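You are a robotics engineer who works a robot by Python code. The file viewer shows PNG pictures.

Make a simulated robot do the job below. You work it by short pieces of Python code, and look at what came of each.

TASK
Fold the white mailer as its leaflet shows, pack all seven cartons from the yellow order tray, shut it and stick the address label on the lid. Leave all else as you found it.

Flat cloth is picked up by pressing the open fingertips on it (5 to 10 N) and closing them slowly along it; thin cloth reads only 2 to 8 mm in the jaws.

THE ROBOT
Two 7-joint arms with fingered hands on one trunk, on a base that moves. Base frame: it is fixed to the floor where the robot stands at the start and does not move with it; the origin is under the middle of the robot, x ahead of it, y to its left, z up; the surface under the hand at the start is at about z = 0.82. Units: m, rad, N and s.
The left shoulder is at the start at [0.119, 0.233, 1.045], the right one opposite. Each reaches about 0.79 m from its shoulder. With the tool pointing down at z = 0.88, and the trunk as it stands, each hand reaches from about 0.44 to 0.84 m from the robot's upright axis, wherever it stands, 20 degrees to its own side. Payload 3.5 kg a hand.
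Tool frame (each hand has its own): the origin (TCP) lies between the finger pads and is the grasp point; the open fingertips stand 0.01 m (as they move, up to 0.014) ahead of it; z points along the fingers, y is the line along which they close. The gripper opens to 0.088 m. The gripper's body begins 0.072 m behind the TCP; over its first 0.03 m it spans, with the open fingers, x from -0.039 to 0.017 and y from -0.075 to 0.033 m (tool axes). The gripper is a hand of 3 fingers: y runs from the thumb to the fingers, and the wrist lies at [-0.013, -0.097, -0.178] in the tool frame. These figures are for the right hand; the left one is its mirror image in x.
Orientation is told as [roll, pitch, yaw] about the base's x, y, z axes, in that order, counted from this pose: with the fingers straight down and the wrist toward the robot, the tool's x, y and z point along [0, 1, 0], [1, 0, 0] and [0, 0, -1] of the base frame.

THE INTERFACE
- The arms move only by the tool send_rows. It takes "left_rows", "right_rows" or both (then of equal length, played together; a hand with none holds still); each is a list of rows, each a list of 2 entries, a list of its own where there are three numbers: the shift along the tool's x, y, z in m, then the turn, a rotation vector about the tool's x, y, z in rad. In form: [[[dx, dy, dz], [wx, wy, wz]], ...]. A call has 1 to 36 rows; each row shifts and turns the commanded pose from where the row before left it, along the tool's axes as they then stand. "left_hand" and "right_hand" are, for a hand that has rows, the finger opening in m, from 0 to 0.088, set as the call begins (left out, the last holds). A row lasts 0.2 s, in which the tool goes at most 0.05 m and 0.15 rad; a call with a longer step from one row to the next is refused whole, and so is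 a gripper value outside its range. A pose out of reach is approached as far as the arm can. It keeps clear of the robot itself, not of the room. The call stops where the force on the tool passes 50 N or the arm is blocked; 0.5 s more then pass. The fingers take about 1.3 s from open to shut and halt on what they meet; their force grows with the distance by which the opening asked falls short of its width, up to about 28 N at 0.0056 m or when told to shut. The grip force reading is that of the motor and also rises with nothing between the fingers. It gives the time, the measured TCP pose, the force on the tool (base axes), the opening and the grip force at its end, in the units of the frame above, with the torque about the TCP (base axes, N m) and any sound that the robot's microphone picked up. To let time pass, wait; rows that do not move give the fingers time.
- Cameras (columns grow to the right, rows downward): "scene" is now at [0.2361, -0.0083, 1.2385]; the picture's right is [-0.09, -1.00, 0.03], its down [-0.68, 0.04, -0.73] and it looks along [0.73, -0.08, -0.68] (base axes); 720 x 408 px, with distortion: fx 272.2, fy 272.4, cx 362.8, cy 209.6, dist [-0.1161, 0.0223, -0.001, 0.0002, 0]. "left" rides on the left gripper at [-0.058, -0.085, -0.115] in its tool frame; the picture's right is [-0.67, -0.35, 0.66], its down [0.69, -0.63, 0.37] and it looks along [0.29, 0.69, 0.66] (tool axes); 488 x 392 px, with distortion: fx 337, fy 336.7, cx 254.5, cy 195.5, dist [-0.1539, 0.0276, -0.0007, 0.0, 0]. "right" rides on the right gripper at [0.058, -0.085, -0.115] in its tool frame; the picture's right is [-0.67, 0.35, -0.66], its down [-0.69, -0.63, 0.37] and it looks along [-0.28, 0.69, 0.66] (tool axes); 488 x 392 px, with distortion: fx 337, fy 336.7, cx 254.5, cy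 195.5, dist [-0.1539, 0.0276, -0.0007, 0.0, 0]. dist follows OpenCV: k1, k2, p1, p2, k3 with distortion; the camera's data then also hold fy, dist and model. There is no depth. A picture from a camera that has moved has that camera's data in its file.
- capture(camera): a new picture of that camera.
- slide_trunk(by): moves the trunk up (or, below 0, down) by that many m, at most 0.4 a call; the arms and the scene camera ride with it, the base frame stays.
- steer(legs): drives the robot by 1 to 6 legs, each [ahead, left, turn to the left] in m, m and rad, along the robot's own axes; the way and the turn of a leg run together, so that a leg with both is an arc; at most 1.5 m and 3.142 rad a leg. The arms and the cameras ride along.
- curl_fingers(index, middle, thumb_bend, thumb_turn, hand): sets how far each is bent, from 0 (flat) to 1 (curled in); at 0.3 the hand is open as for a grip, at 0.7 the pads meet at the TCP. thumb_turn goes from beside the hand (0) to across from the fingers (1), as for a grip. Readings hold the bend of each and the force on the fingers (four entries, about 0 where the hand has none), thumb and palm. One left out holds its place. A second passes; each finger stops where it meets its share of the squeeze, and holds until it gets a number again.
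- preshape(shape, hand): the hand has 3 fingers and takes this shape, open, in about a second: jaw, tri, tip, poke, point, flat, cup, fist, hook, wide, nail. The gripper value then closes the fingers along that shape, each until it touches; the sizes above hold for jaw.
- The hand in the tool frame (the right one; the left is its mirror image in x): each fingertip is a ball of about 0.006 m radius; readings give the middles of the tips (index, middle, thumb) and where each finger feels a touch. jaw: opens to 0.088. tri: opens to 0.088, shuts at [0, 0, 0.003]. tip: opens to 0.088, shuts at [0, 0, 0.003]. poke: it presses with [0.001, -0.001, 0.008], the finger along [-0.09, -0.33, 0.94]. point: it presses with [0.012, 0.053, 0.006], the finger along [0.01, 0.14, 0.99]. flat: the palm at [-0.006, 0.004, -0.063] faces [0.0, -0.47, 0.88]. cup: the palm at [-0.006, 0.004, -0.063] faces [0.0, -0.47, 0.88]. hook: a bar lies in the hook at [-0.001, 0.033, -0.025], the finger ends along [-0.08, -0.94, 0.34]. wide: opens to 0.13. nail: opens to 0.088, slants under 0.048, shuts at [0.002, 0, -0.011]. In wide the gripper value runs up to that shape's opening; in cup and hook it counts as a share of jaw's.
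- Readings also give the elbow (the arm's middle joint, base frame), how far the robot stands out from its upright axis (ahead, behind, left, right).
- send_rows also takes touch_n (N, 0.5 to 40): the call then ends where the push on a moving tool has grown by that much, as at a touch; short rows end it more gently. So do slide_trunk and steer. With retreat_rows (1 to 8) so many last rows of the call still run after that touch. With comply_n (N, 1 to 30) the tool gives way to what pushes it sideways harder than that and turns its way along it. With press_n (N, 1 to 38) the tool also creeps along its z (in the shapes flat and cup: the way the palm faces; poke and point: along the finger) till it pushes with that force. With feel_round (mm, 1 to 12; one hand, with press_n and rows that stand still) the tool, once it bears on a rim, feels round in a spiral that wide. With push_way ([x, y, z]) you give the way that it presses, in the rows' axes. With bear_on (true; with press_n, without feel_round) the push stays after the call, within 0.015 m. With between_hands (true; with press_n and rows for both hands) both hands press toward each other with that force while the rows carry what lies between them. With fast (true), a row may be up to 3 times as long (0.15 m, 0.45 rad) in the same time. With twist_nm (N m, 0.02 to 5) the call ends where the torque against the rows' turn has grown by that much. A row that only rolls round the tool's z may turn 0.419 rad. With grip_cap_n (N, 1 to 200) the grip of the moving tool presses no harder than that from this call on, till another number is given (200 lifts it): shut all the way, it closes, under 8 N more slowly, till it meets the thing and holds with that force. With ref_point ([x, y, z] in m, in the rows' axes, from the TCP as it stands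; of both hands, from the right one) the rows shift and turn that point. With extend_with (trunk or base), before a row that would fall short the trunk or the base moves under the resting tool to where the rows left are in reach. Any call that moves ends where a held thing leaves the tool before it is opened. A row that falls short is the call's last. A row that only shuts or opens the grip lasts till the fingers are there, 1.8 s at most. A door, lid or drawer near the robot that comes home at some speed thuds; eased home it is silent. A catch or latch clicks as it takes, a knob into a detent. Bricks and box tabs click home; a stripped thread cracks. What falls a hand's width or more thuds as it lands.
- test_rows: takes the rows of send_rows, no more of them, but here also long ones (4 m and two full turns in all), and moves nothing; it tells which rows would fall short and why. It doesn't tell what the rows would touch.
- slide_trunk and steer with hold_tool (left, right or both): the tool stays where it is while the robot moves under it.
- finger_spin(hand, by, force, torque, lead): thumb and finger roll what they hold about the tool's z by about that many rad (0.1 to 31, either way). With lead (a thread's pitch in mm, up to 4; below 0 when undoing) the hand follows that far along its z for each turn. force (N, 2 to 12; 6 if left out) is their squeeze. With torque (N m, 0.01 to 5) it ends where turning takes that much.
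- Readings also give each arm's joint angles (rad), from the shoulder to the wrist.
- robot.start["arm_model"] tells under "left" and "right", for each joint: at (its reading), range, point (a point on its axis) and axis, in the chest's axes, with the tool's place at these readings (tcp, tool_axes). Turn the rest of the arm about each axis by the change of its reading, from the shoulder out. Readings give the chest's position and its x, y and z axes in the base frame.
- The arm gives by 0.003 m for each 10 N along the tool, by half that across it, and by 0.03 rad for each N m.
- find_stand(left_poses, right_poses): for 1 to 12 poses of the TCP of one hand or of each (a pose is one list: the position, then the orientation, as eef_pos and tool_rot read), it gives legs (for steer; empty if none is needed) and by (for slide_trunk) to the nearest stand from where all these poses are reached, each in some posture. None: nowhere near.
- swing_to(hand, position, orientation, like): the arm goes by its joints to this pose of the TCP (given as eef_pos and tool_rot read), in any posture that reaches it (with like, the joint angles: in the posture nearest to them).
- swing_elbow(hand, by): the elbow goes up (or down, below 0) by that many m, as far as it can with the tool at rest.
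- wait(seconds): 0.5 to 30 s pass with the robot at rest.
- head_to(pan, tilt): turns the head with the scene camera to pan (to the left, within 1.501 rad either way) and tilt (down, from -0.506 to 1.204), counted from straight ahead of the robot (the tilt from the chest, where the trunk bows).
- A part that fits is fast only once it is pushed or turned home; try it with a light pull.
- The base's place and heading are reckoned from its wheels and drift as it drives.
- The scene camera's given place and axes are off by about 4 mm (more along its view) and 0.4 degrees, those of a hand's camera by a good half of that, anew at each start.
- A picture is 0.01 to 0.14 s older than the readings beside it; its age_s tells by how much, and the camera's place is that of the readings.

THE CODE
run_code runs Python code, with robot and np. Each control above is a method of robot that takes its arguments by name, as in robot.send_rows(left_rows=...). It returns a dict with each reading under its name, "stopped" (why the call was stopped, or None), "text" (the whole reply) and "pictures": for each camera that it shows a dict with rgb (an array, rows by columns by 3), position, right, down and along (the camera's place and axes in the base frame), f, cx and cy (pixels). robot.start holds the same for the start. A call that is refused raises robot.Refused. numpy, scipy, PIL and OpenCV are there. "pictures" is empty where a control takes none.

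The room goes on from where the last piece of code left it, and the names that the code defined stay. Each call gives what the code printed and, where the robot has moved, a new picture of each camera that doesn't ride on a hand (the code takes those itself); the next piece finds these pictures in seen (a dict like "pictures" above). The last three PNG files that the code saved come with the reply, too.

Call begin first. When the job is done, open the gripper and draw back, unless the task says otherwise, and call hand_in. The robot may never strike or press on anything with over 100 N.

Request:
begin()

```text
The code runs in /workdir/runs/start0.
time_s: 0.0
left_eef_pos: [0.5319, 0.1819, 1.0346]
left_tool_rot: [0.002, 0.002, 0.001]
left_ft_force: [0.1, -0.4, 0.3]
left_torque: [-0.03, 0.03, 0.03]
left_gripper_width: 0.0877
left_grasp_force: 0.0
left_shape: jaw
left_bend: [0.3, 0.3, 0.3, 0.97]
left_finger forces: [0.0, 0.0, 0.1, 0.1, 0.0, 0.0]
left_fingertips: [[-0.0042, 0.0485, 0.002], [0.0093, 0.0495, 0.003], [-0.0006, -0.0494, 0.0005]]
left_joint angles: [1.789, 1.278, -0.876, 2.039, 2.025, -2.018, 1.817]
left_elbow: [0.3274, 0.4437, 1.118]
right_eef_pos: [0.4607, -0.1664, 1.0641]
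right_tool_rot: [0.0, 0.002, -0.001]
right_ft_force: [0.5, -0.7, 0.0]
right_torque: [-0.02, 0.01, 0.02]
right_gripper_width: 0.0875
right_grasp_force: 0.0
right_shape: jaw
right_bend: [0.3, 0.3, 0.3, 0.97]
right_finger forces: [0.0, 0.0, 0.1, 0.0, 0.0, 0.0]
right_fingertips: [[0.0047, 0.0491, 0.0012], [-0.0085, 0.0501, 0.0033], [0.0002, -0.05, 0.0014]]
right_joint angles: [2.162, 1.414, -1.145, 2.22, -2.182, 1.934, -2.449]
right_elbow: [0.2832, -0.447, 1.1816]
trunk travel left (down, up): [-0.125, 0.33]
robot x, y, heading: [0.0005, -0.001, -0.003]
stands out: [0.596, 0.237, 0.51, 0.511]
chest position: [0.0597, 0.0001, 1.0395]
chest axes: [[0.9584, 0.0, -0.2853], [0.0, 1.0, 0.0], [0.2853, 0.0, 0.9584]]
head pan, tilt: [-0.089, 0.459]
at 0 s; pictures: scene
```

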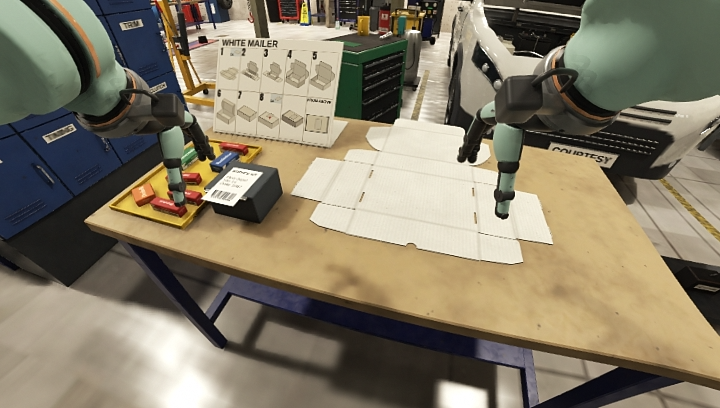

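```python
import numpy as np, cv2, os
from PIL import Image
print(robot.start.keys())
print(robot.start['arm_model'])
print([m for m in dir(robot) if not m.startswith('_')])
def save(p,name,scale=1):
    im=Image.fromarray(p['rgb'])
    if scale!=1: im=im.resize((int(im.width*scale),int(im.height*scale)),Image.LANCZOS)
    im.save(name)
r=robot.capture(camera='scene'); print(r.keys()); print({k:v for k,v in r['pictures']['scene'].items() if k!='rgb'})
save(r['pictures']['scene'],'s.png',2)
r=robot.capture(camera='left'); save(r['pictures']['left'],'l.png',2)
r=robot.capture(camera='right'); save(r['pictures']['right'],'r.png',2)
print(os.getcwd())
```

```text
dict_keys(['stopped', 'text', 'time_s', 'left_eef_pos', 'left_tool_rot', 'left_ft_force', 'left_torque', 'left_gripper_width', 'left_grasp_force', 'left_shape', 'left_bend', 'left_finger forces', 'left_fingertips', 'left_joint angles', 'left_elbow', 'right_eef_pos', 'right_tool_rot', 'right_ft_force', 'right_torque', 'right_gripper_width', 'right_grasp_force', 'right_shape', 'right_bend', 'right_finger forces', 'right_fingertips', 'right_joint angles', 'right_elbow', 'trunk travel left (down, up)', 'robot x, y, heading', 'stands out', 'chest position', 'chest axes', 'head pan, tilt', 'pictures', 'arm_model'])
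{'left': {'at': [1.78809, 1.27793, -0.87581, 2.03802, 2.02528, -2.01743, 1.81636], 'range': [[-1.15192, 2.96706], [-0.40143, 2.56563], [-2.56563, 2.56563], [0.03491, 2.51327], [-2.86234, 2.86234], [-2.86234, 2.86234], [-3.00197, 3.00197]], 'point': [[0.0355, 0.173, 0.0003], [0.0548, 0.2332, 0.0235], [0.104, 0.3016, 0.0563], [0.2326, 0.4427, 0.1501], [0.2698, 0.3709, 0.2017], [0.3057, 0.1944, 0.2747], [0.35, 0.1944, 0.2422]], 'axis': [[0.0012, -0.9553, -0.2955], [-0.2195, -0.2886, 0.932], [-0.5441, -0.7567, -0.3625], [0.6872, -0.1541, -0.71], [-0.1847, 0.9081, -0.3758], [-0.9002, 0.2098, -0.3815], [-0.8063, -0.0003, 0.5915]], 'slides': [False, False, False, False, False, False, False], 'tcp': [0.4497, 0.1818, 0.1324], 'tool_axes': [[-0.0007, 1.0, -0.0003], [0.9576, 0.0007, 0.288], [0.288, -0.0001, -0.9576]]}, 'right': {'at': [2.16281, 1.41319, -1.14546, 2.22041, -2.18166, 1.934, -2.44922], 'range': [[-1.15192, 2.96706], [-0.40143, 2.56563], [-2.56563, 2.56563], [0.03491, 2.51327], [-2.86234, 2.86234], [-2.86234, 2.86234], [-3.00197, 3.00197]], 'point': [[0.0355, -0.173, 0.0003], [0.0519, -0.2312, 0.03], [0.0848, -0.3021, 0.0754], [0.1745, -0.4495, 0.1999], [0.203, -0.3681, 0.2419], [0.229, -0.1798, 0.2828], [0.2733, -0.1798, 0.2503]], 'axis': [[-0.0012, -0.9553, 0.2955], [0.5613, -0.2452, -0.7905], [0.3646, -0.7842, 0.5021], [-0.8178, -0.0118, 0.5753], [0.134, 0.9684, 0.2104], [0.0762, 0.667, -0.7412], [0.8062, 0.0003, -0.5917]], 'slides': [False, False, False, False, False, False, False], 'tcp': [0.373, -0.1671, 0.1404], 'tool_axes': [[0.0001, 1.0, 0.0006], [0.9577, -0.0003, 0.2878], [0.2878, 0.0005, -0.9577]]}}
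['Refused', 'start']
dict_keys(['stopped', 'text', 'taken', 'pictures'])
{'position': array([ 0.2361, -0.0083,  1.2385]), 'right': array([-0.0857, -0.996 ,  0.0255]), 'down': array([-0.679 ,  0.0397, -0.7331]), 'along': array([ 0.7291, -0.0802, -0.6796]), 'f': 272.2, 'cx': 362.8, 'cy': 209.6, 'fy': 272.4, 'dist': array([-0.1161,  0.0223, -0.001 ,  0.0002,  0.    ]), 'model': 'radial', 'age_s': 0.028}
/workdir/runs/start0
at 0 s; pictures: s.png, l.png, r.png
```

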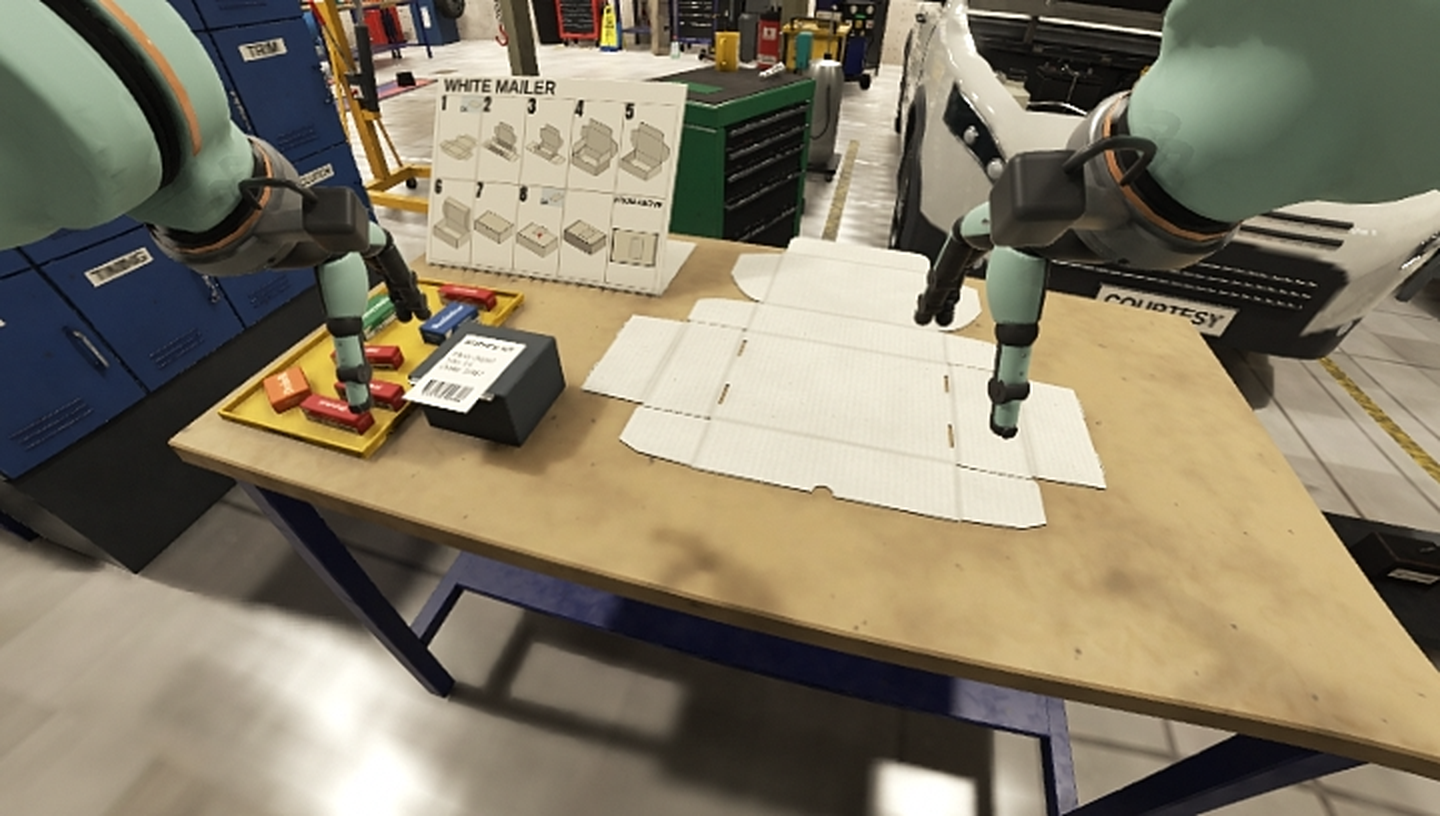

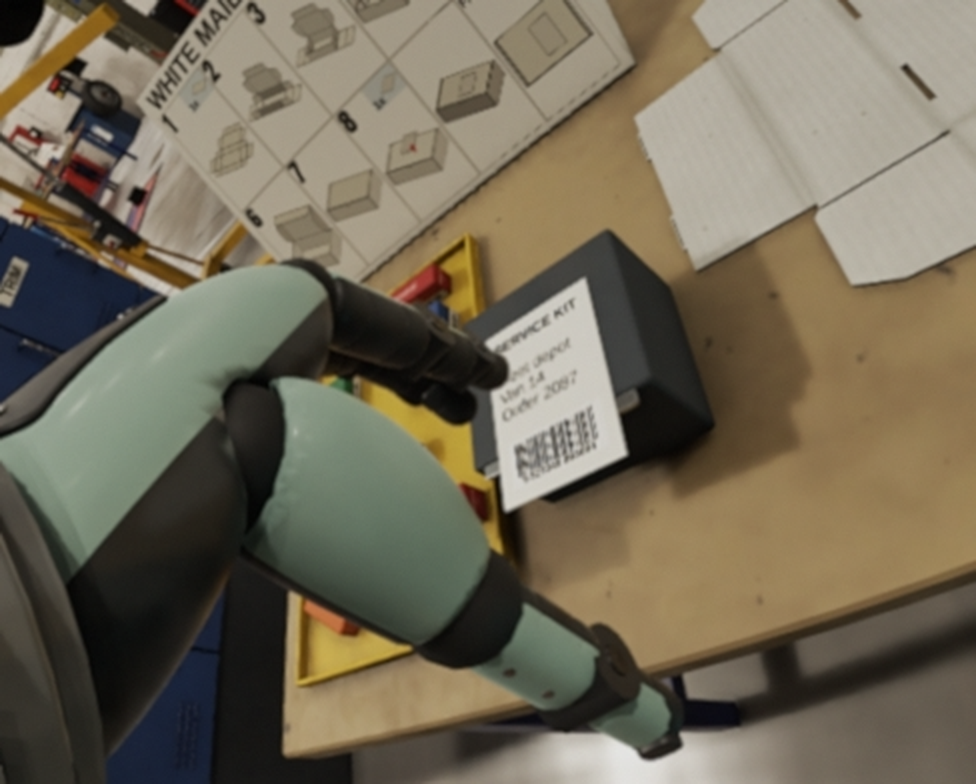

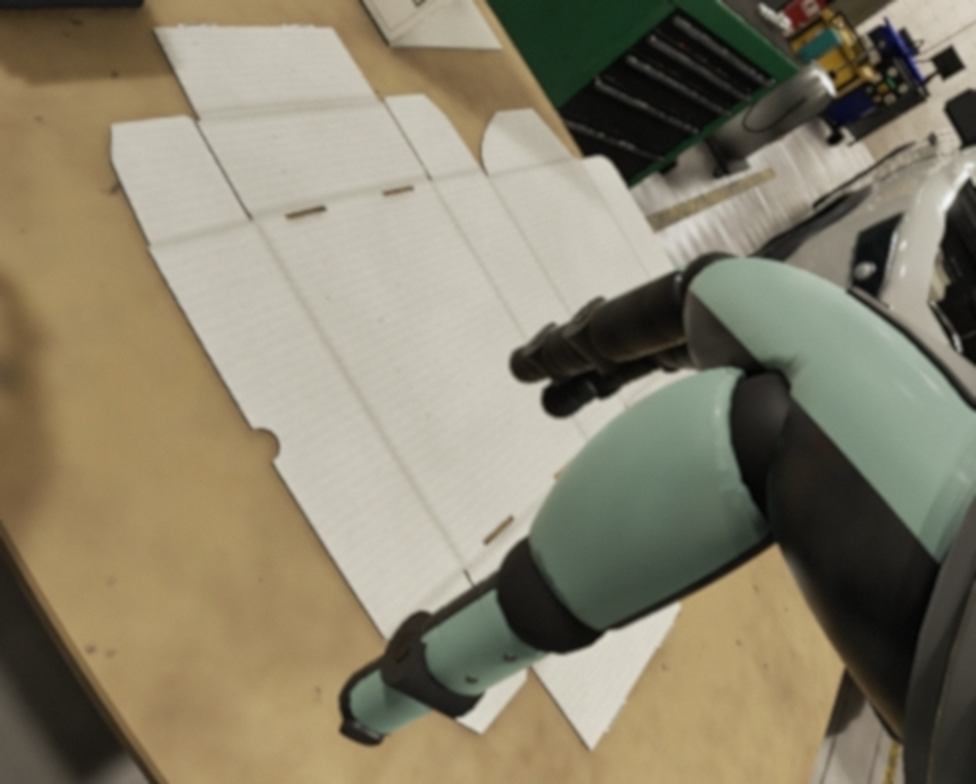

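```python
helpers = r'''
import numpy as np, cv2, os, pickle
from PIL import Image, ImageDraw
from scipy.spatial.transform import Rotation as Rot
np.set_printoptions(precision=4, suppress=True, linewidth=160)
R0=np.array([[0,1,0],[1,0,0],[0,0,-1.]]).T
def rpy2R(rpy): return Rot.from_euler('xyz',rpy).as_matrix()@R0
def R2rpy(R): return Rot.from_matrix(R@R0.T).as_euler('xyz')
def Kmat(p): return np.array([[p['f'],0,p['cx']],[0,p.get('fy',p['f']),p['cy']],[0,0,1.]])
def camR(p):
    M=np.array([p['right'],p['down'],p['along']]).T
    u,s,vt=np.linalg.svd(M); return u@vt
def ray(p,uv):
    uv=np.array(uv,float).reshape(-1,1,2)
    n=cv2.undistortPointsIter(uv,Kmat(p),np.array(p['dist'],float),None,None,(cv2.TERM_CRITERIA_COUNT|cv2.TERM_CRITERIA_EPS,100,1e-9)).reshape(-1,2)
    d=np.c_[n,np.ones(len(n))]@camR(p).T
    return d/np.linalg.norm(d,axis=1,keepdims=True)
def onz(p,uv,z):
    d=ray(p,uv); o=np.array(p['position'])
    return (o+d*((z-o[2])/d[:,2])[:,None]).squeeze()
def onplane(p,uv,pt,n):
    d=ray(p,uv); o=np.array(p['position']); n=np.array(n,float)
    return (o+d*(((np.array(pt)-o)@n)/(d@n))[:,None]).squeeze()
def proj(p,X):
    X=np.array(X,float).reshape(-1,3); c=(X-p['position'])@camR(p)
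    uv,_=cv2.projectPoints(c,np.zeros(3),np.zeros(3),Kmat(p),np.array(p['dist'],float))
    return uv.reshape(-1,2).squeeze()
def tri(obs):
    A=np.zeros((3,3));b=np.zeros(3)
    for p,uv in obs:
        d=ray(p,uv)[0];M=np.eye(3)-np.outer(d,d);A+=M;b+=M@np.array(p['position'])
    X=np.linalg.solve(A,b)
    return X,[float(np.linalg.norm(proj(p,X)-np.array(uv))) for p,uv in obs]
def save(p,name,scale=1,box=None):
    im=Image.fromarray(p['rgb'])
    if box is not None: im=im.crop(box)
    if scale!=1: im=im.resize((int(im.width*scale),int(im.height*scale)),Image.LANCZOS)
    im.save(name)
def cap(c): return robot.capture(camera=c)['pictures'][c]
def ortho(p,z,xr,yr,res=0.0005,name=None,grid=0.05):
    # top view: image up = +x, image left = +y
    xs=np.arange(xr[1],xr[0],-res); ys=np.arange(yr[1],yr[0],-res)
    Y,X=np.meshgrid(ys,xs); P=np.c_[X.ravel(),Y.ravel(),np.full(X.size,z)]
    c=(P-p['position'])@camR(p)
    x=c[:,0]/c[:,2];y=c[:,1]/c[:,2];r2=x*x+y*y;k=p['dist']
    f=1+k[0]*r2+k[1]*r2*r2+k[4]*r2**3
    xd=x*f+2*k[2]*x*y+k[3]*(r2+2*x*x); yd=y*f+k[2]*(r2+2*y*y)+2*k[3]*x*y
    u=(xd*p['f']+p['cx']);v=(yd*p.get('fy',p['f'])+p['cy'])
    bad=(c[:,2]<0.01)|(r2>4); u[bad]=-10
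    im=cv2.remap(p['rgb'],u.reshape(X.shape).astype(np.float32),v.reshape(X.shape).astype(np.float32),cv2.INTER_CUBIC)
    if grid:
        im=np.ascontiguousarray(im)
        for gx in np.arange(np.ceil(xr[0]/grid)*grid,xr[1],grid):
            r_=int(round((xr[1]-gx)/res)); im[max(r_,0):r_+1,::4]=(255,0,0); cv2.putText(im,'%.2f'%gx,(2,r_-2),0,0.45,(255,0,255),1)
        for gy in np.arange(np.ceil(yr[0]/grid)*grid,yr[1],grid):
            c_=int(round((yr[1]-gy)/res)); im[::4,max(c_,0):c_+1]=(255,0,0); cv2.putText(im,'%.2f'%gy,(c_+2,12),0,0.45,(255,0,255),1)
    if name: Image.fromarray(im).save(name)
    return im
'''
open('/workdir/h.py','w').write(helpers); exec(helpers)
s0=cap('scene')
for n,uv in dict(lfBL=(213,131),lfBR=(330,147),tblL=(85,222),tblR=(719,388),tblFar=(520,149)).items(): print(n,onz(s0,uv,0.82))
ortho(s0,0.82,(0.35,1.15),(-0.55,0.7),0.001,'o.png',0.1);
```

```text
lfBL [1.1057 0.4177 0.82  ]
lfBR [0.9675 0.0175 0.82  ]
tblL [0.6793 0.5915 0.82  ]
tblR [ 0.2612 -0.5562  0.82  ]
tblFar [ 0.9436 -0.5937  0.82  ]
at 0 s; pictures: o.png
```

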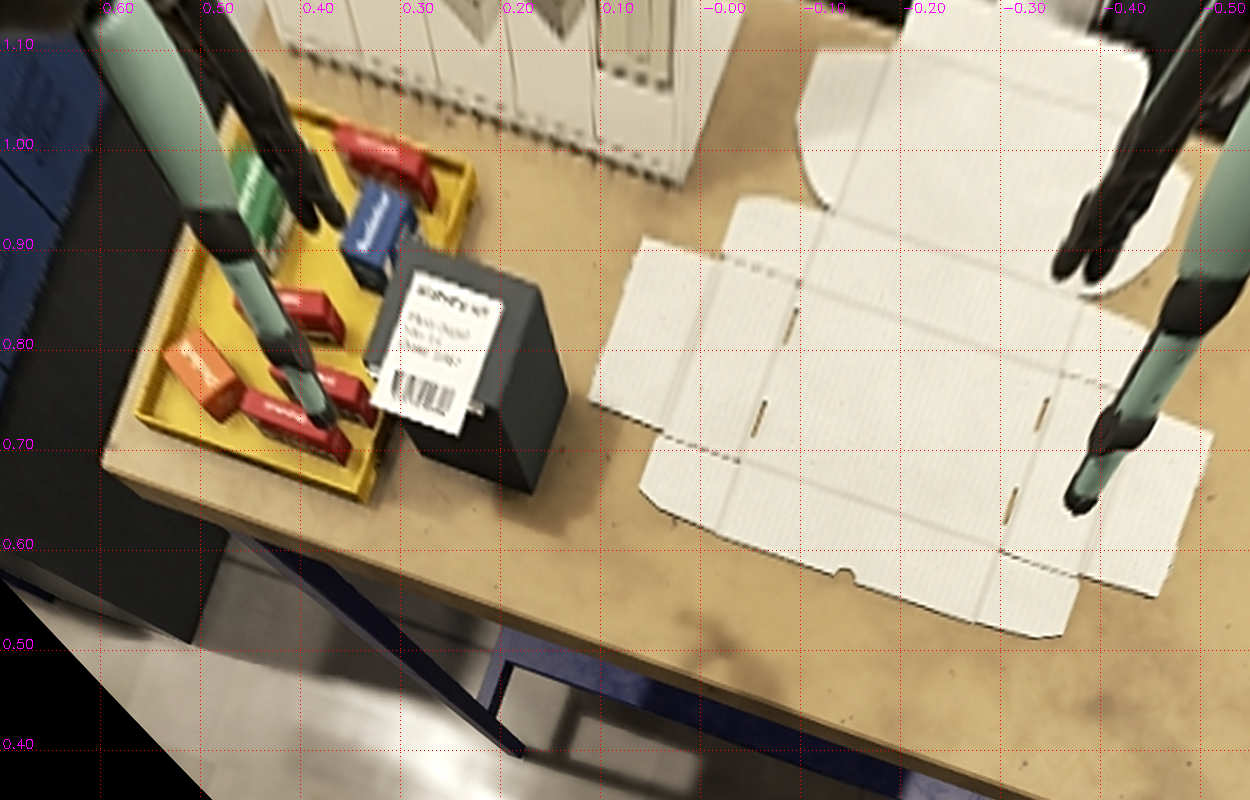

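```python
h2=r'''
S={}
def upd(r):
    for k,v in r.items():
        if k not in('pictures',): S[k]=v
    return r
def pose(h): return np.array(S[h+'_eef_pos'],float), rpy2R(S[h+'_tool_rot'])
def rows_from(p0,R0_,path):
    rows=[];p=np.array(p0,float);R=R0_
    for q,Q in path:
        rows.append([list(map(float,R.T@(np.array(q)-p))),list(map(float,Rot.from_matrix(R.T@Q).as_rotvec()))]); p=np.array(q,float);R=Q
    return rows
def interp(p0,Ra,p1,Rb,n):
    w=Rot.from_matrix(Ra.T@Rb).as_rotvec()
    return [(p0+(np.array(p1)-p0)*(i/n),Ra@Rot.from_rotvec(w*i/n).as_matrix()) for i in range(1,n+1)]
def nsteps(p0,Ra,p1,Rb,step,rstep):
    return max(1,int(np.ceil(np.linalg.norm(np.array(p1)-p0)/step)),int(np.ceil(np.linalg.norm(Rot.from_matrix(Ra.T@Rb).as_rotvec())/rstep)))
def brief(r,hs=('left','right')):
    if r.get('stopped'): print('STOP:',r['stopped'])
    for h in hs:
        print(h[0].upper(),'p',np.array(S[h+'_eef_pos']),'rpy',np.array(S[h+'_tool_rot']),'F',S[h+'_ft_force'],'w',S[h+'_gripper_width'],'ff',S.get(h+'_finger forces'))
    for l in r['text'].split('\n'):
        if 'sound' in l or 'heard' in l or 'short' in l: print('   >>',l)
CAM={'left':(np.array([-0.058,-0.085,-0.115]),np.array([[-0.67,-0.35,0.66],[0.69,-0.63,0.37],[0.29,0.69,0.66]]).T),
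     'right':(np.array([0.058,-0.085,-0.115]),np.array([[-0.67,0.35,-0.66],[-0.69,-0.63,0.37],[-0.28,0.69,0.66]]).T)}
def go(h,p,R=None,step=0.04,rstep=0.13,quiet=False,**kw):
    p0,Ra=pose(h); R=Ra if R is None else R
    n=nsteps(p0,Ra,p,R,step,rstep); rows=rows_from(p0,Ra,interp(p0,Ra,p,R,n))
    for i in range(0,n,36):
        r=upd(robot.send_rows(**{h+'_rows':rows[i:i+36]},**kw))
        if r['stopped']: break
    if not quiet: brief(r,(h,))
    return r
def test(h,p,R=None):
    p0,Ra=pose(h); R=Ra if R is None else R
    n=min(36,nsteps(p0,Ra,p,R,0.04,0.13)); rows=rows_from(p0,Ra,interp(p0,Ra,p,R,n))
    return robot.test_rows(**{h+'_rows':rows})['text']
'''
open('/workdir/h2.py','w').write(h2); exec(h2)
upd(robot.start)
R=rpy2R([0,-0.55,-0.35])
print(test('left',[0.80,0.30,1.07],R))
print(robot.find_stand(left_poses=[[0.80,0.30,1.07,0,-0.55,-0.35]])['text'])
```

```text
every row is in reach
left fingertips at the last pose, as now bent (base frame): [[0.838, 0.28, 1.095], [0.844, 0.293, 1.094], [0.76, 0.314, 1.044]]
legs: [[0.075, 0.075, 0.0]]
by: 0.0
at 0 s; pictures: scene
```

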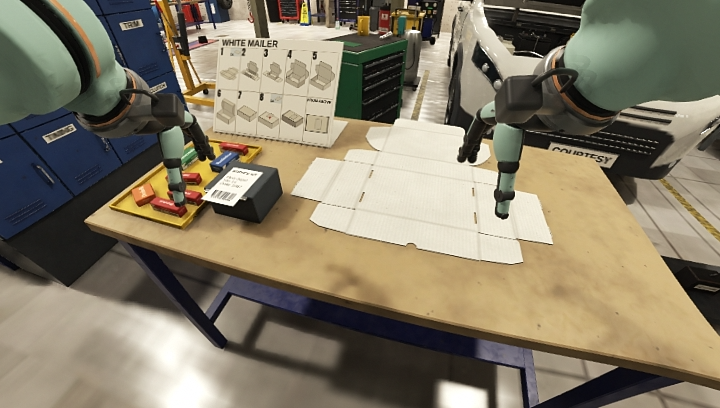

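```python
upd(robot.preshape(shape='fist',hand='left'))
R=rpy2R([0,-0.45,-0.45])
go('left',[0.82,0.30,1.02],R)
l=cap('left'); save(l,'l.png',2.5); print({k:v for k,v in l.items() if k!='rgb'})
```

```text
L p [0.8221 0.3021 1.019 ] rpy [-0.001 -0.454 -0.445] F [0.8, -0.6, 0.4] w 0.0806 ff [0.0, 0.0, 0.1, 0.1, 0.1, 0.0]
{'position': array([0.6806, 0.3044, 1.0835]), 'right': array([-0.3145, -0.5929, -0.7414]), 'down': array([-0.0703,  0.7935, -0.6046]), 'along': array([ 0.9467, -0.1379, -0.2912]), 'f': 337.0, 'cx': 254.5, 'cy': 195.5, 'fy': 336.7, 'dist': array([-0.1539,  0.0276, -0.0007,  0.    ,  0.    ]), 'model': 'radial', 'age_s': 0.035}
at 4 s; pictures: scene, l.png
```

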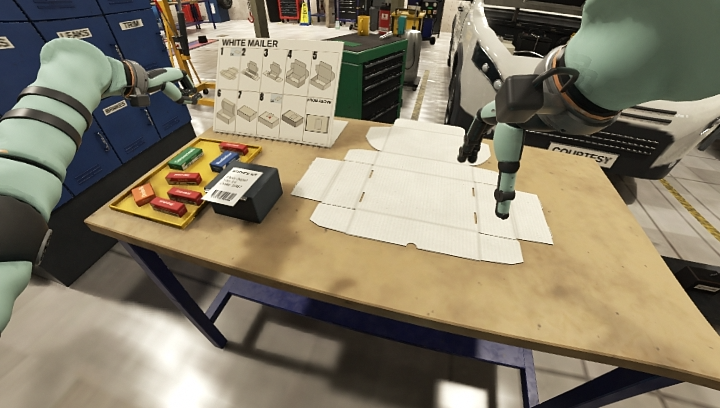

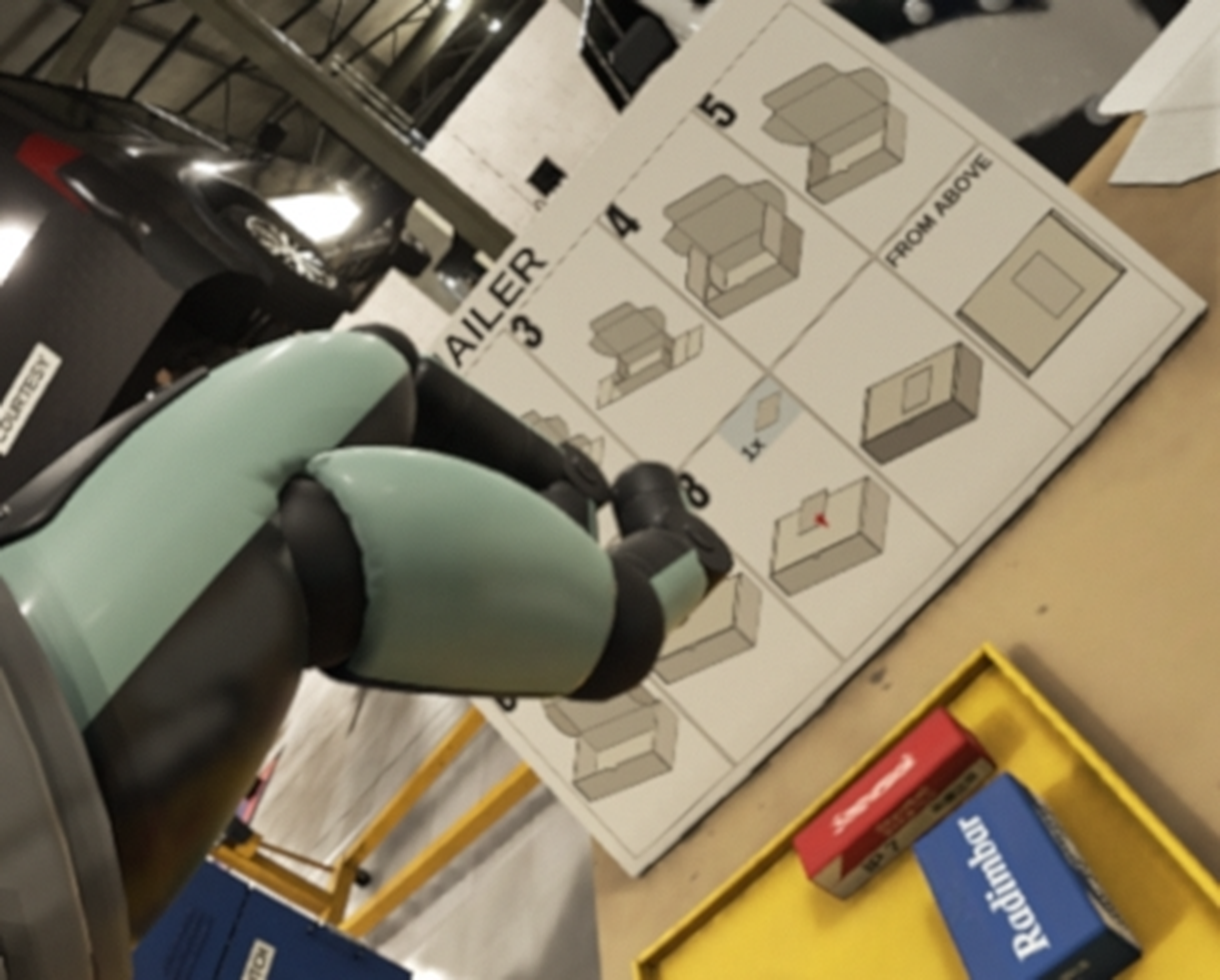

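```python
s1=seen['scene']
BL,e=tri([(s1,(213,131)),(l,(640/2.5,876/2.5))]);print(BL,e)
BR,e=tri([(s1,(330,147)),(l,(1205/2.5,305/2.5))]);print(BR,e)
P5,e=tri([(s1,(315,55)),(l,(718/2.5,110/2.5))]);print(P5,e)
P3,e=tri([(s1,(266,53)),(l,(527/2.5,331/2.5))]);print(P3,e)
R=rpy2R([0,-0.6,-0.1])
print(test('left',[0.88,0.40,1.03],R))
```

```text
[1.082  0.4077 0.829 ] [0.6141164027354117, 1.54500965555987]
[0.9563 0.0178 0.8246] [0.5151747386872255, 1.2613803285330776]
[1.1044 0.0514 1.0467] [0.37964558960354905, 0.7412092601869897]
[1.1587 0.204  1.0453] [0.012745866401319495, 0.024768376041380158]
left hand would fall short: row 1, 2, 3 (row 1: the arm is stretched; short by 0.011 m and 0.035 rad; no clear posture reaches the last pose from here; it does with the base 0.1 m ahead and 0.0 to the left; with extend_with the robot looks for a place from which the rows are in reach)
left fingertips at the last pose, as now bent (base frame): [[0.846, 0.396, 1.07], [0.846, 0.409, 1.068], [0.879, 0.381, 1.053]]
at 4 s; pictures: scene
```

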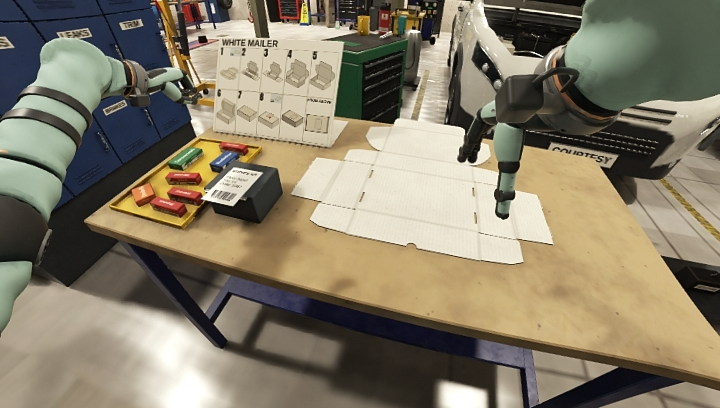

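```python
go('left',[0.60,0.28,1.08],rpy2R([0,-0.3,-0.2]))
r=upd(robot.head_to(pan=0,tilt=1.2)); print(r['text'][-700:])
s=cap('scene'); save(s,'s.png',2)
print({k:v for k,v in s.items() if k!='rgb'})
```

```text
L p [0.5964 0.2796 1.0813] rpy [-0.003 -0.296 -0.204] F [1.0, -0.3, 1.1] w 0.0806 ff [0.0, 0.1, 0.0, 0.0, 0.0, 0.0]
, 0.2, -0.4]
right_torque: [-0.01, -0.02, 0.03]
right_gripper_width: 0.0876
right_grasp_force: 0.1
right_shape: jaw
right_bend: [0.3, 0.3, 0.3, 0.97]
right_finger forces: [0.1, 0.0, 0.1, 0.0, 0.0, 0.0]
right_fingertips: [[0.0047, 0.0491, 0.0012], [-0.0085, 0.0501, 0.0033], [0.0002, -0.05, 0.0014]]
right_joint angles: [2.162, 1.412, -1.147, 2.218, -2.182, 1.934, -2.45]
right_elbow: [0.2863, -0.448, 1.1799]
trunk travel left (down, up): [-0.125, 0.33]
robot x, y, heading: [0.0005, -0.001, -0.003]
stands out: [0.617, 0.237, 0.564, 0.511]
chest position: [0.0596, 0.0005, 1.0395]
chest axes: [[0.9585, -0.0001, -0.2852], [0.0, 1.0, -0.0004], [0.2852, 0.0004, 0.9585]]
head pan, tilt: [0.002, 1.201]
{'position': array([0.1847, 0.0006, 1.1932]), 'right': array([ 0.0014, -1.    ,  0.    ]), 'down': array([-0.9968, -0.0014, -0.0799]), 'along': array([ 0.0799,  0.0001, -0.9968]), 'f': 272.2, 'cx': 362.8, 'cy': 209.6, 'fy': 272.4, 'dist': array([-0.1161,  0.0223, -0.001 ,  0.0002,  0.    ]), 'model': 'radial', 'age_s': 0.045}
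at 8 s; pictures: scene, s.png
```

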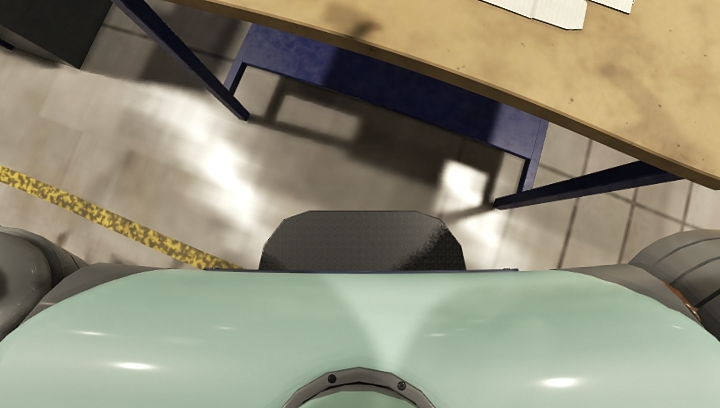

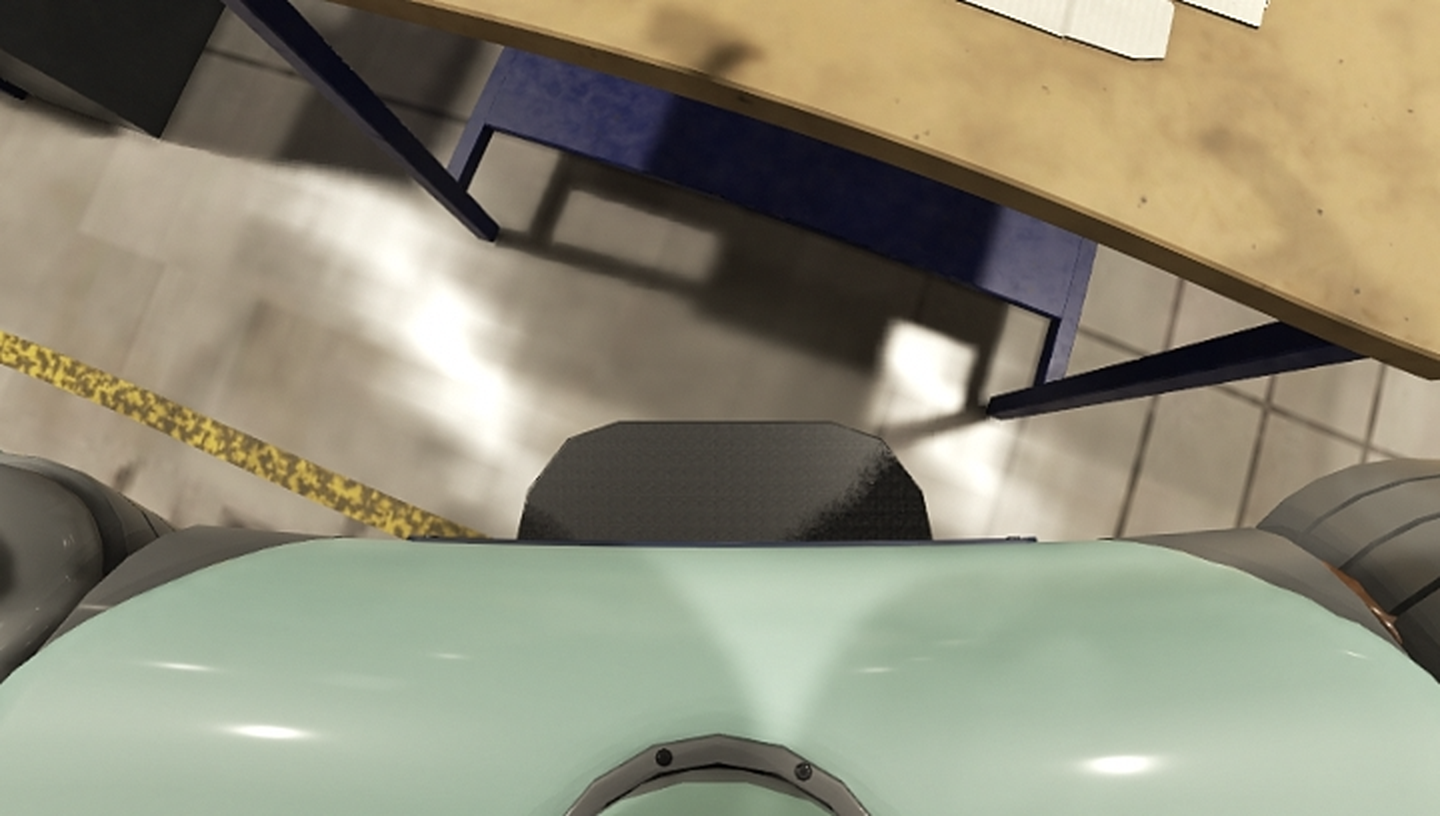

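```python
upd(robot.head_to(pan=0,tilt=0.5))
r=upd(robot.steer(legs=[[0,0,-0.345],[0.16,0.30,0]])); brief(r); print(S['robot x, y, heading'],S['chest position'])
s=cap('scene'); save(s,'s.png',2)
```

```text
L p [0.9129 0.279  1.081 ] rpy [-0.004 -0.296 -0.566] F [0.3, 0.4, -0.4] w 0.0806 ff [0.1, 0.1, 0.0, 0.1, 0.0, 0.0]
R p [ 0.6307 -0.0911  1.0634] rpy [-0.002  0.003 -0.363] F [-1.1, -0.1, -0.9] w 0.0876 ff [0.1, 0.1, 0.1, 0.1, 0.0, 0.1]
[0.254, 0.2252, -0.366] [0.3132, 0.2088, 1.0381]
at 13 s; pictures: scene, s.png
```

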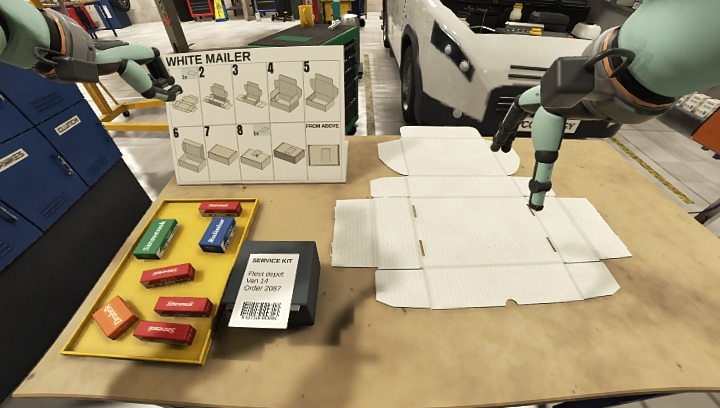

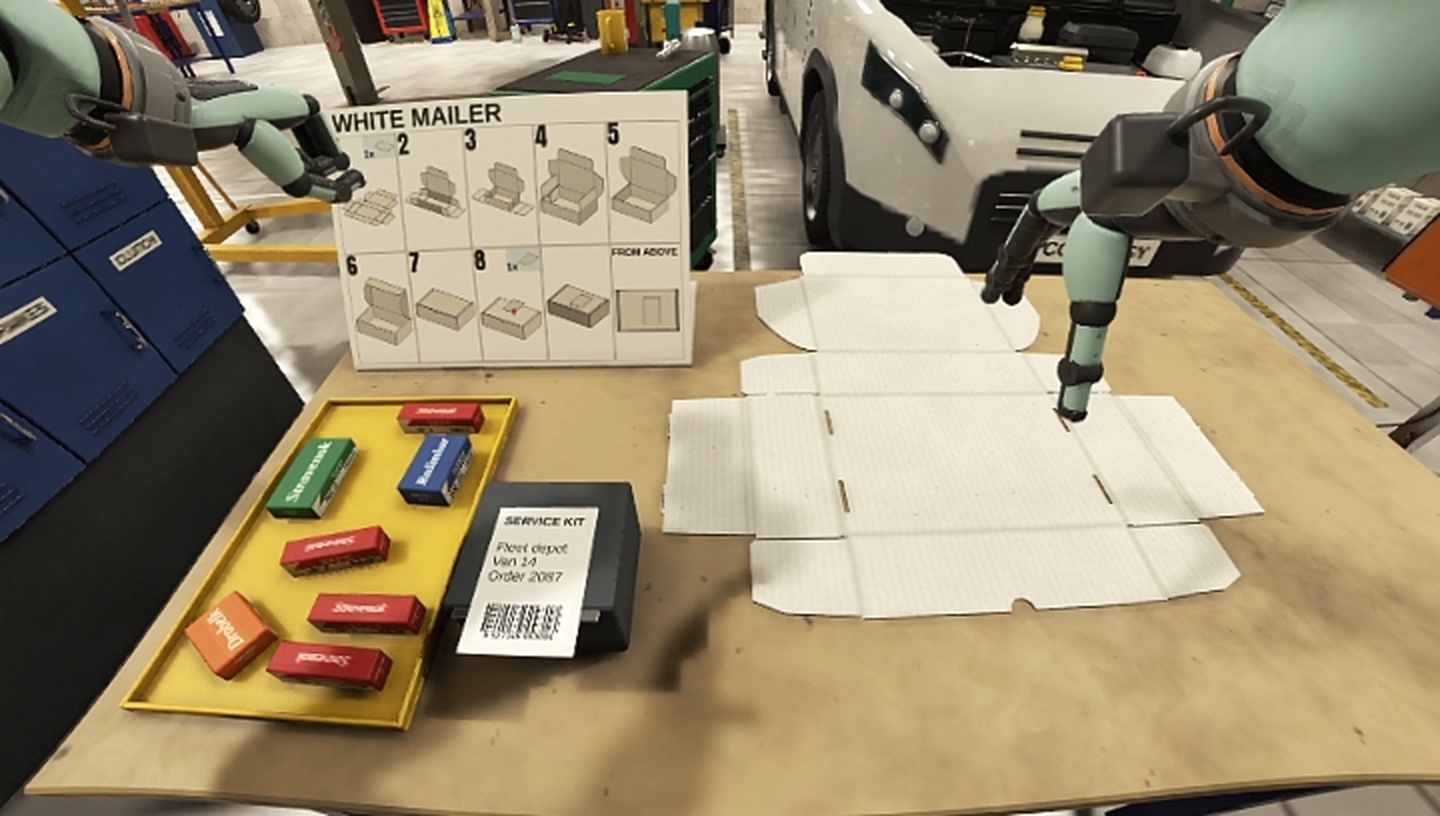

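```python
ex=(BR-BL); ex[2]=0; W=np.linalg.norm(ex); ex/=W
up=P3-BL; up-=ex*(up@ex); up/=np.linalg.norm(up); nrm=np.cross(ex,up); print(ex,up,nrm,W)
def rect(p,o,e1,e2,ar,br,res):
    a=np.arange(ar[0],ar[1],res); b=np.arange(br[1],br[0],-res); A,B=np.meshgrid(a,b)
    P=o+A.ravel()[:,None]*e1+B.ravel()[:,None]*e2
    uv=proj(p,P).astype(np.float32)
    return cv2.remap(p['rgb'],uv[:,0].reshape(A.shape),uv[:,1].reshape(A.shape),cv2.INTER_CUBIC)
def lookpose(h,T,d,R,uv):
    c,M=CAM[h]; v=np.array([(uv[0]-254.5)/337,(uv[1]-195.5)/337,1]); v/=np.linalg.norm(v)
    return T-d*(R@M@v)-R@c
R=rpy2R([0,-0.45,-0.42])
ims=[]
for a,b in [(0.10,0.20),(0.28,0.20),(0.10,0.07),(0.3,0.07)]:
    T=BL+a*ex+b*up
    p=lookpose('left',T,0.23,R,(345,130)); print(p,'dist to leaflet',(p-BL)@nrm)
    print(test('left',p,R)[:200])
```

```text
[-0.3069 -0.9518  0.    ] [ 0.5052 -0.1629  0.8475] [-0.8066  0.2601  0.5308] 0.40967290353959396
[1.0984 0.3733 1.0142] dist to leaflet 0.07611897590055842
every row is in reach
left fingertips at the last pose, as now bent (base frame): [[1.075, 0.378, 1.058], [1.079, 0.39, 1.056], [1.099, 0.355, 1.036]]
[1.0432 0.202  1.0142] dist to leaflet 0.07611897590055852
every row is in reach
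left fingertips at the last pose, as now bent (base frame): [[1.019, 0.206, 1.057], [1.023, 0.219, 1.055], [1.044, 0.184, 1.036]]
[1.0328 0.3945 0.904 ] dist to leaflet 0.07611897590055845
every row is in reach
left fingertips at the last pose, as now bent (base frame): [[1.009, 0.399, 0.947], [1.013, 0.411, 0.946], [1.033, 0.376, 0.926]]
[0.9714 0.2041 0.904 ] dist to leaflet 0.07611897590055842
every row is in reach
left fingertips at the last pose, as now bent (base frame): [[0.948, 0.209, 0.947], [0.952, 0.221, 0.945], [0.972, 0.186, 0.926]]
at 13 s; pictures: scene
```

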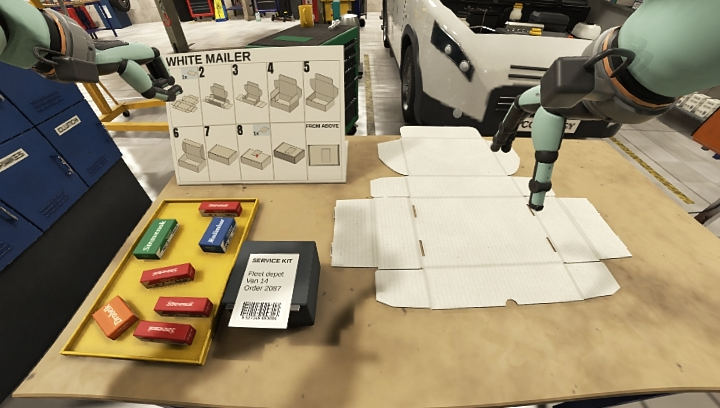

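```python
print(proj(s,BL),proj(s,BR),proj(s,P3),proj(s,P5))
lf=[]
for a,b in [(0.10,0.19),(0.31,0.19)]:
    T=BL+a*ex+b*up
    p=lookpose('left',T,0.24,R,(345,130))
    go('left',p,R)
    l=cap('left'); lf.append(l)
    im=rect(l,BL,ex,up,(a-0.14,a+0.14),(b-0.09,b+0.10),0.00022)
    Image.fromarray(im).save('lf%d.png'%len(lf))
```

```text
[173.3165 188.197 ] [341.5655 183.0487] [229.5629  71.5075] [301.4036  67.4445]
L p [1.0866 0.378  1.0114] rpy [ 0.001 -0.448 -0.429] F [-0.9, 0.5, 0.5] w 0.0806 ff [0.0, 0.1, 0.1, 0.0, 0.0, 0.0]
L p [1.0227 0.1773 1.0078] rpy [ 0.002 -0.455 -0.408] F [-0.1, 0.7, 0.5] w 0.0806 ff [0.0, 0.0, 0.0, 0.0, 0.1, 0.0]
at 17 s; pictures: scene, lf1.png, lf2.png
```

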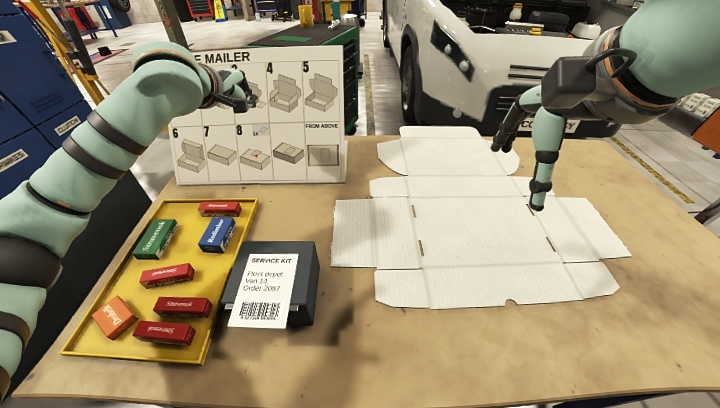

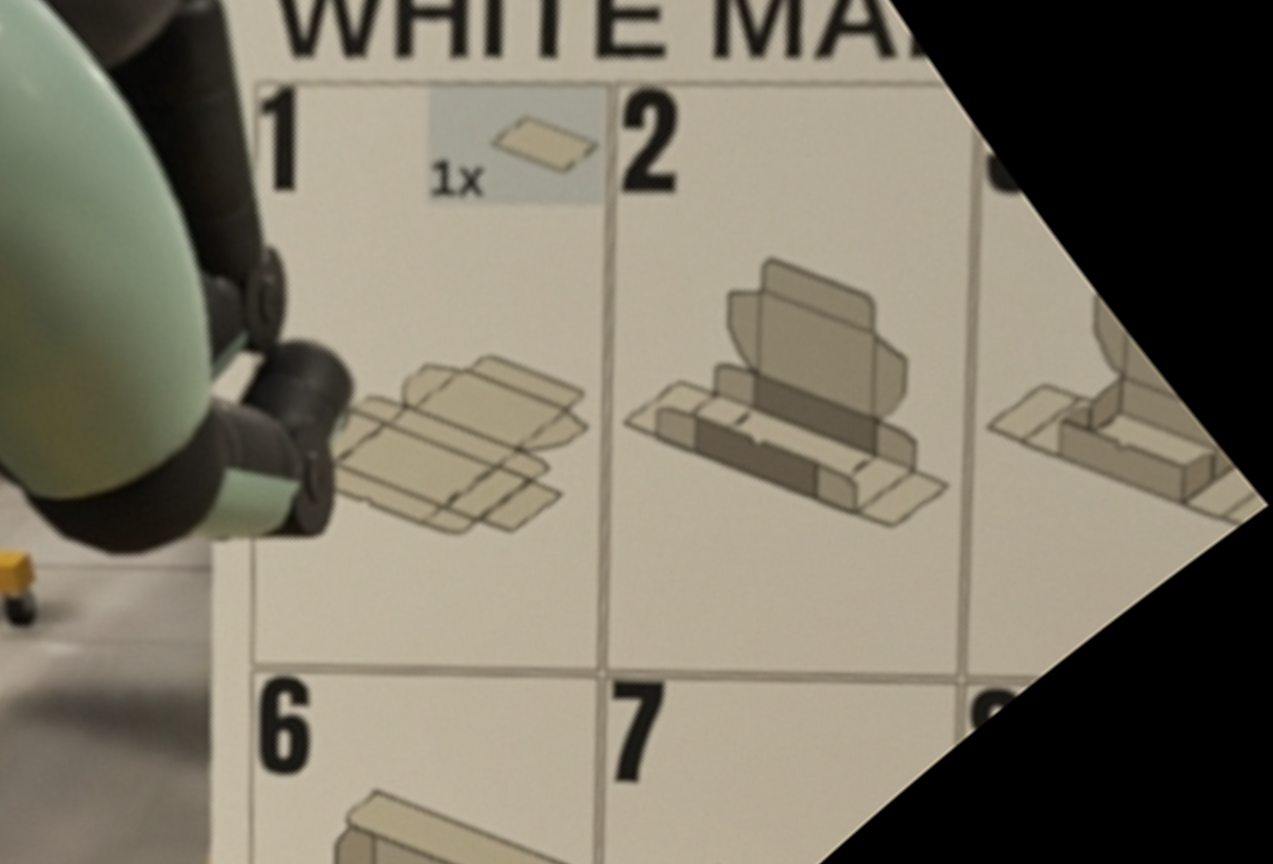

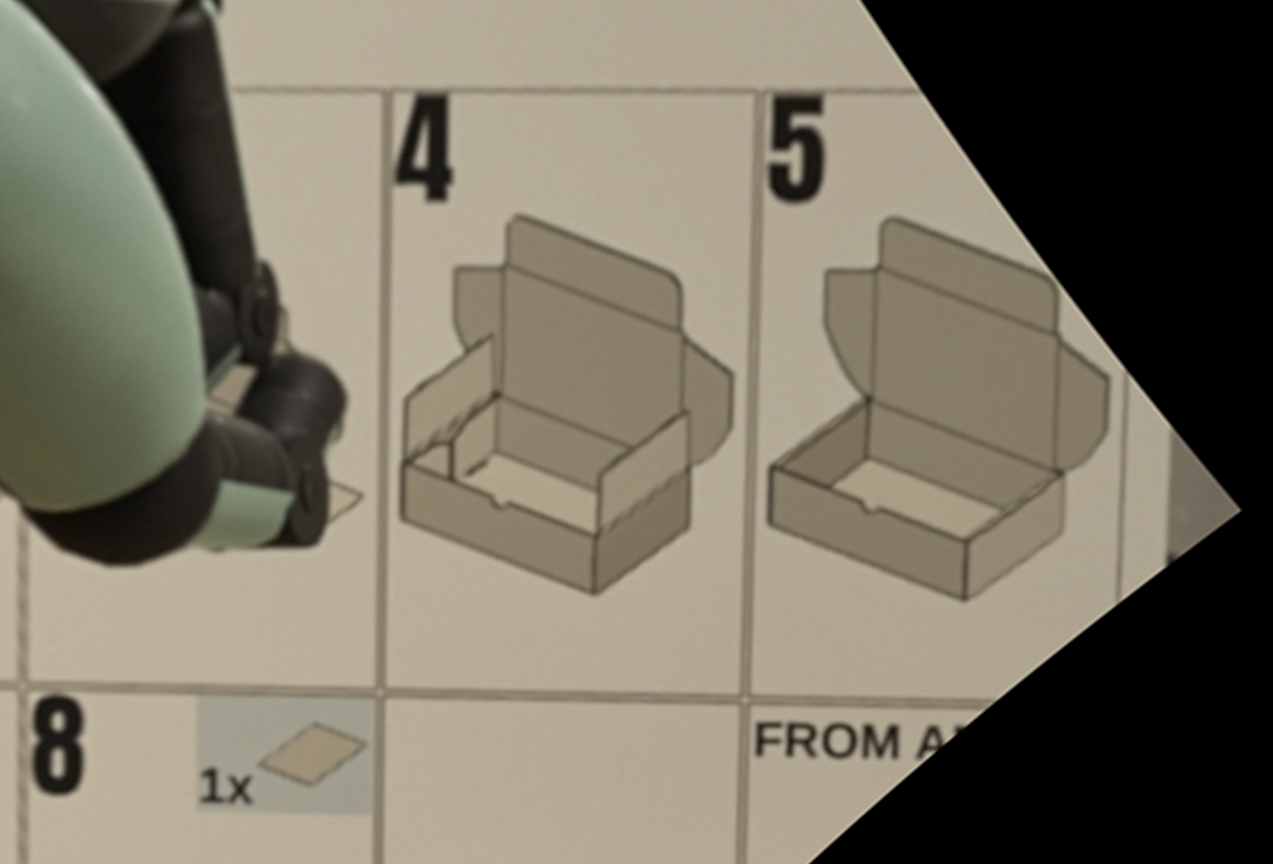

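```python
R=rpy2R([0,-0.25,-0.42])
for a,b in [(0.33,0.07),(0.2,0.07),(0.08,0.07)]:
    T=BL+a*ex+b*up
    p=lookpose('left',T,0.25,R,(345,130)); print(p,(p-BL)@nrm)
    go('left',p,R)
    l=cap('left'); lf.append(l)
    im=rect(l,BL,ex,up,(a-0.11,a+0.11),(b-0.08,b+0.08),0.0002)
    Image.fromarray(im).save('lf%d.png'%len(lf))
```

```text
[0.9514 0.1809 0.9317] 0.10088199643663445
L p [0.951  0.1817 0.9314] rpy [-0.002 -0.252 -0.422] F [-0.2, 0.5, -0.7] w 0.0806 ff [0.0, 0.0, 0.0, 0.0, 0.1, 0.1]
[0.9913 0.3046 0.9317] 0.10088199643663447
L p [0.9907 0.306  0.9322] rpy [-0.002 -0.25  -0.422] F [-1.1, 0.3, 0.6] w 0.0806 ff [0.1, 0.0, 0.0, 0.1, 0.0, 0.1]
[1.0282 0.4188 0.9317] 0.1008819964366343
L p [1.0271 0.4208 0.9326] rpy [ 0.004 -0.248 -0.419] F [0.4, -0.1, 0.6] w 0.0806 ff [0.0, 0.0, 0.0, 0.0, 0.0, 0.0]
at 21 s; pictures: scene, lf3.png, lf4.png, lf5.png
```

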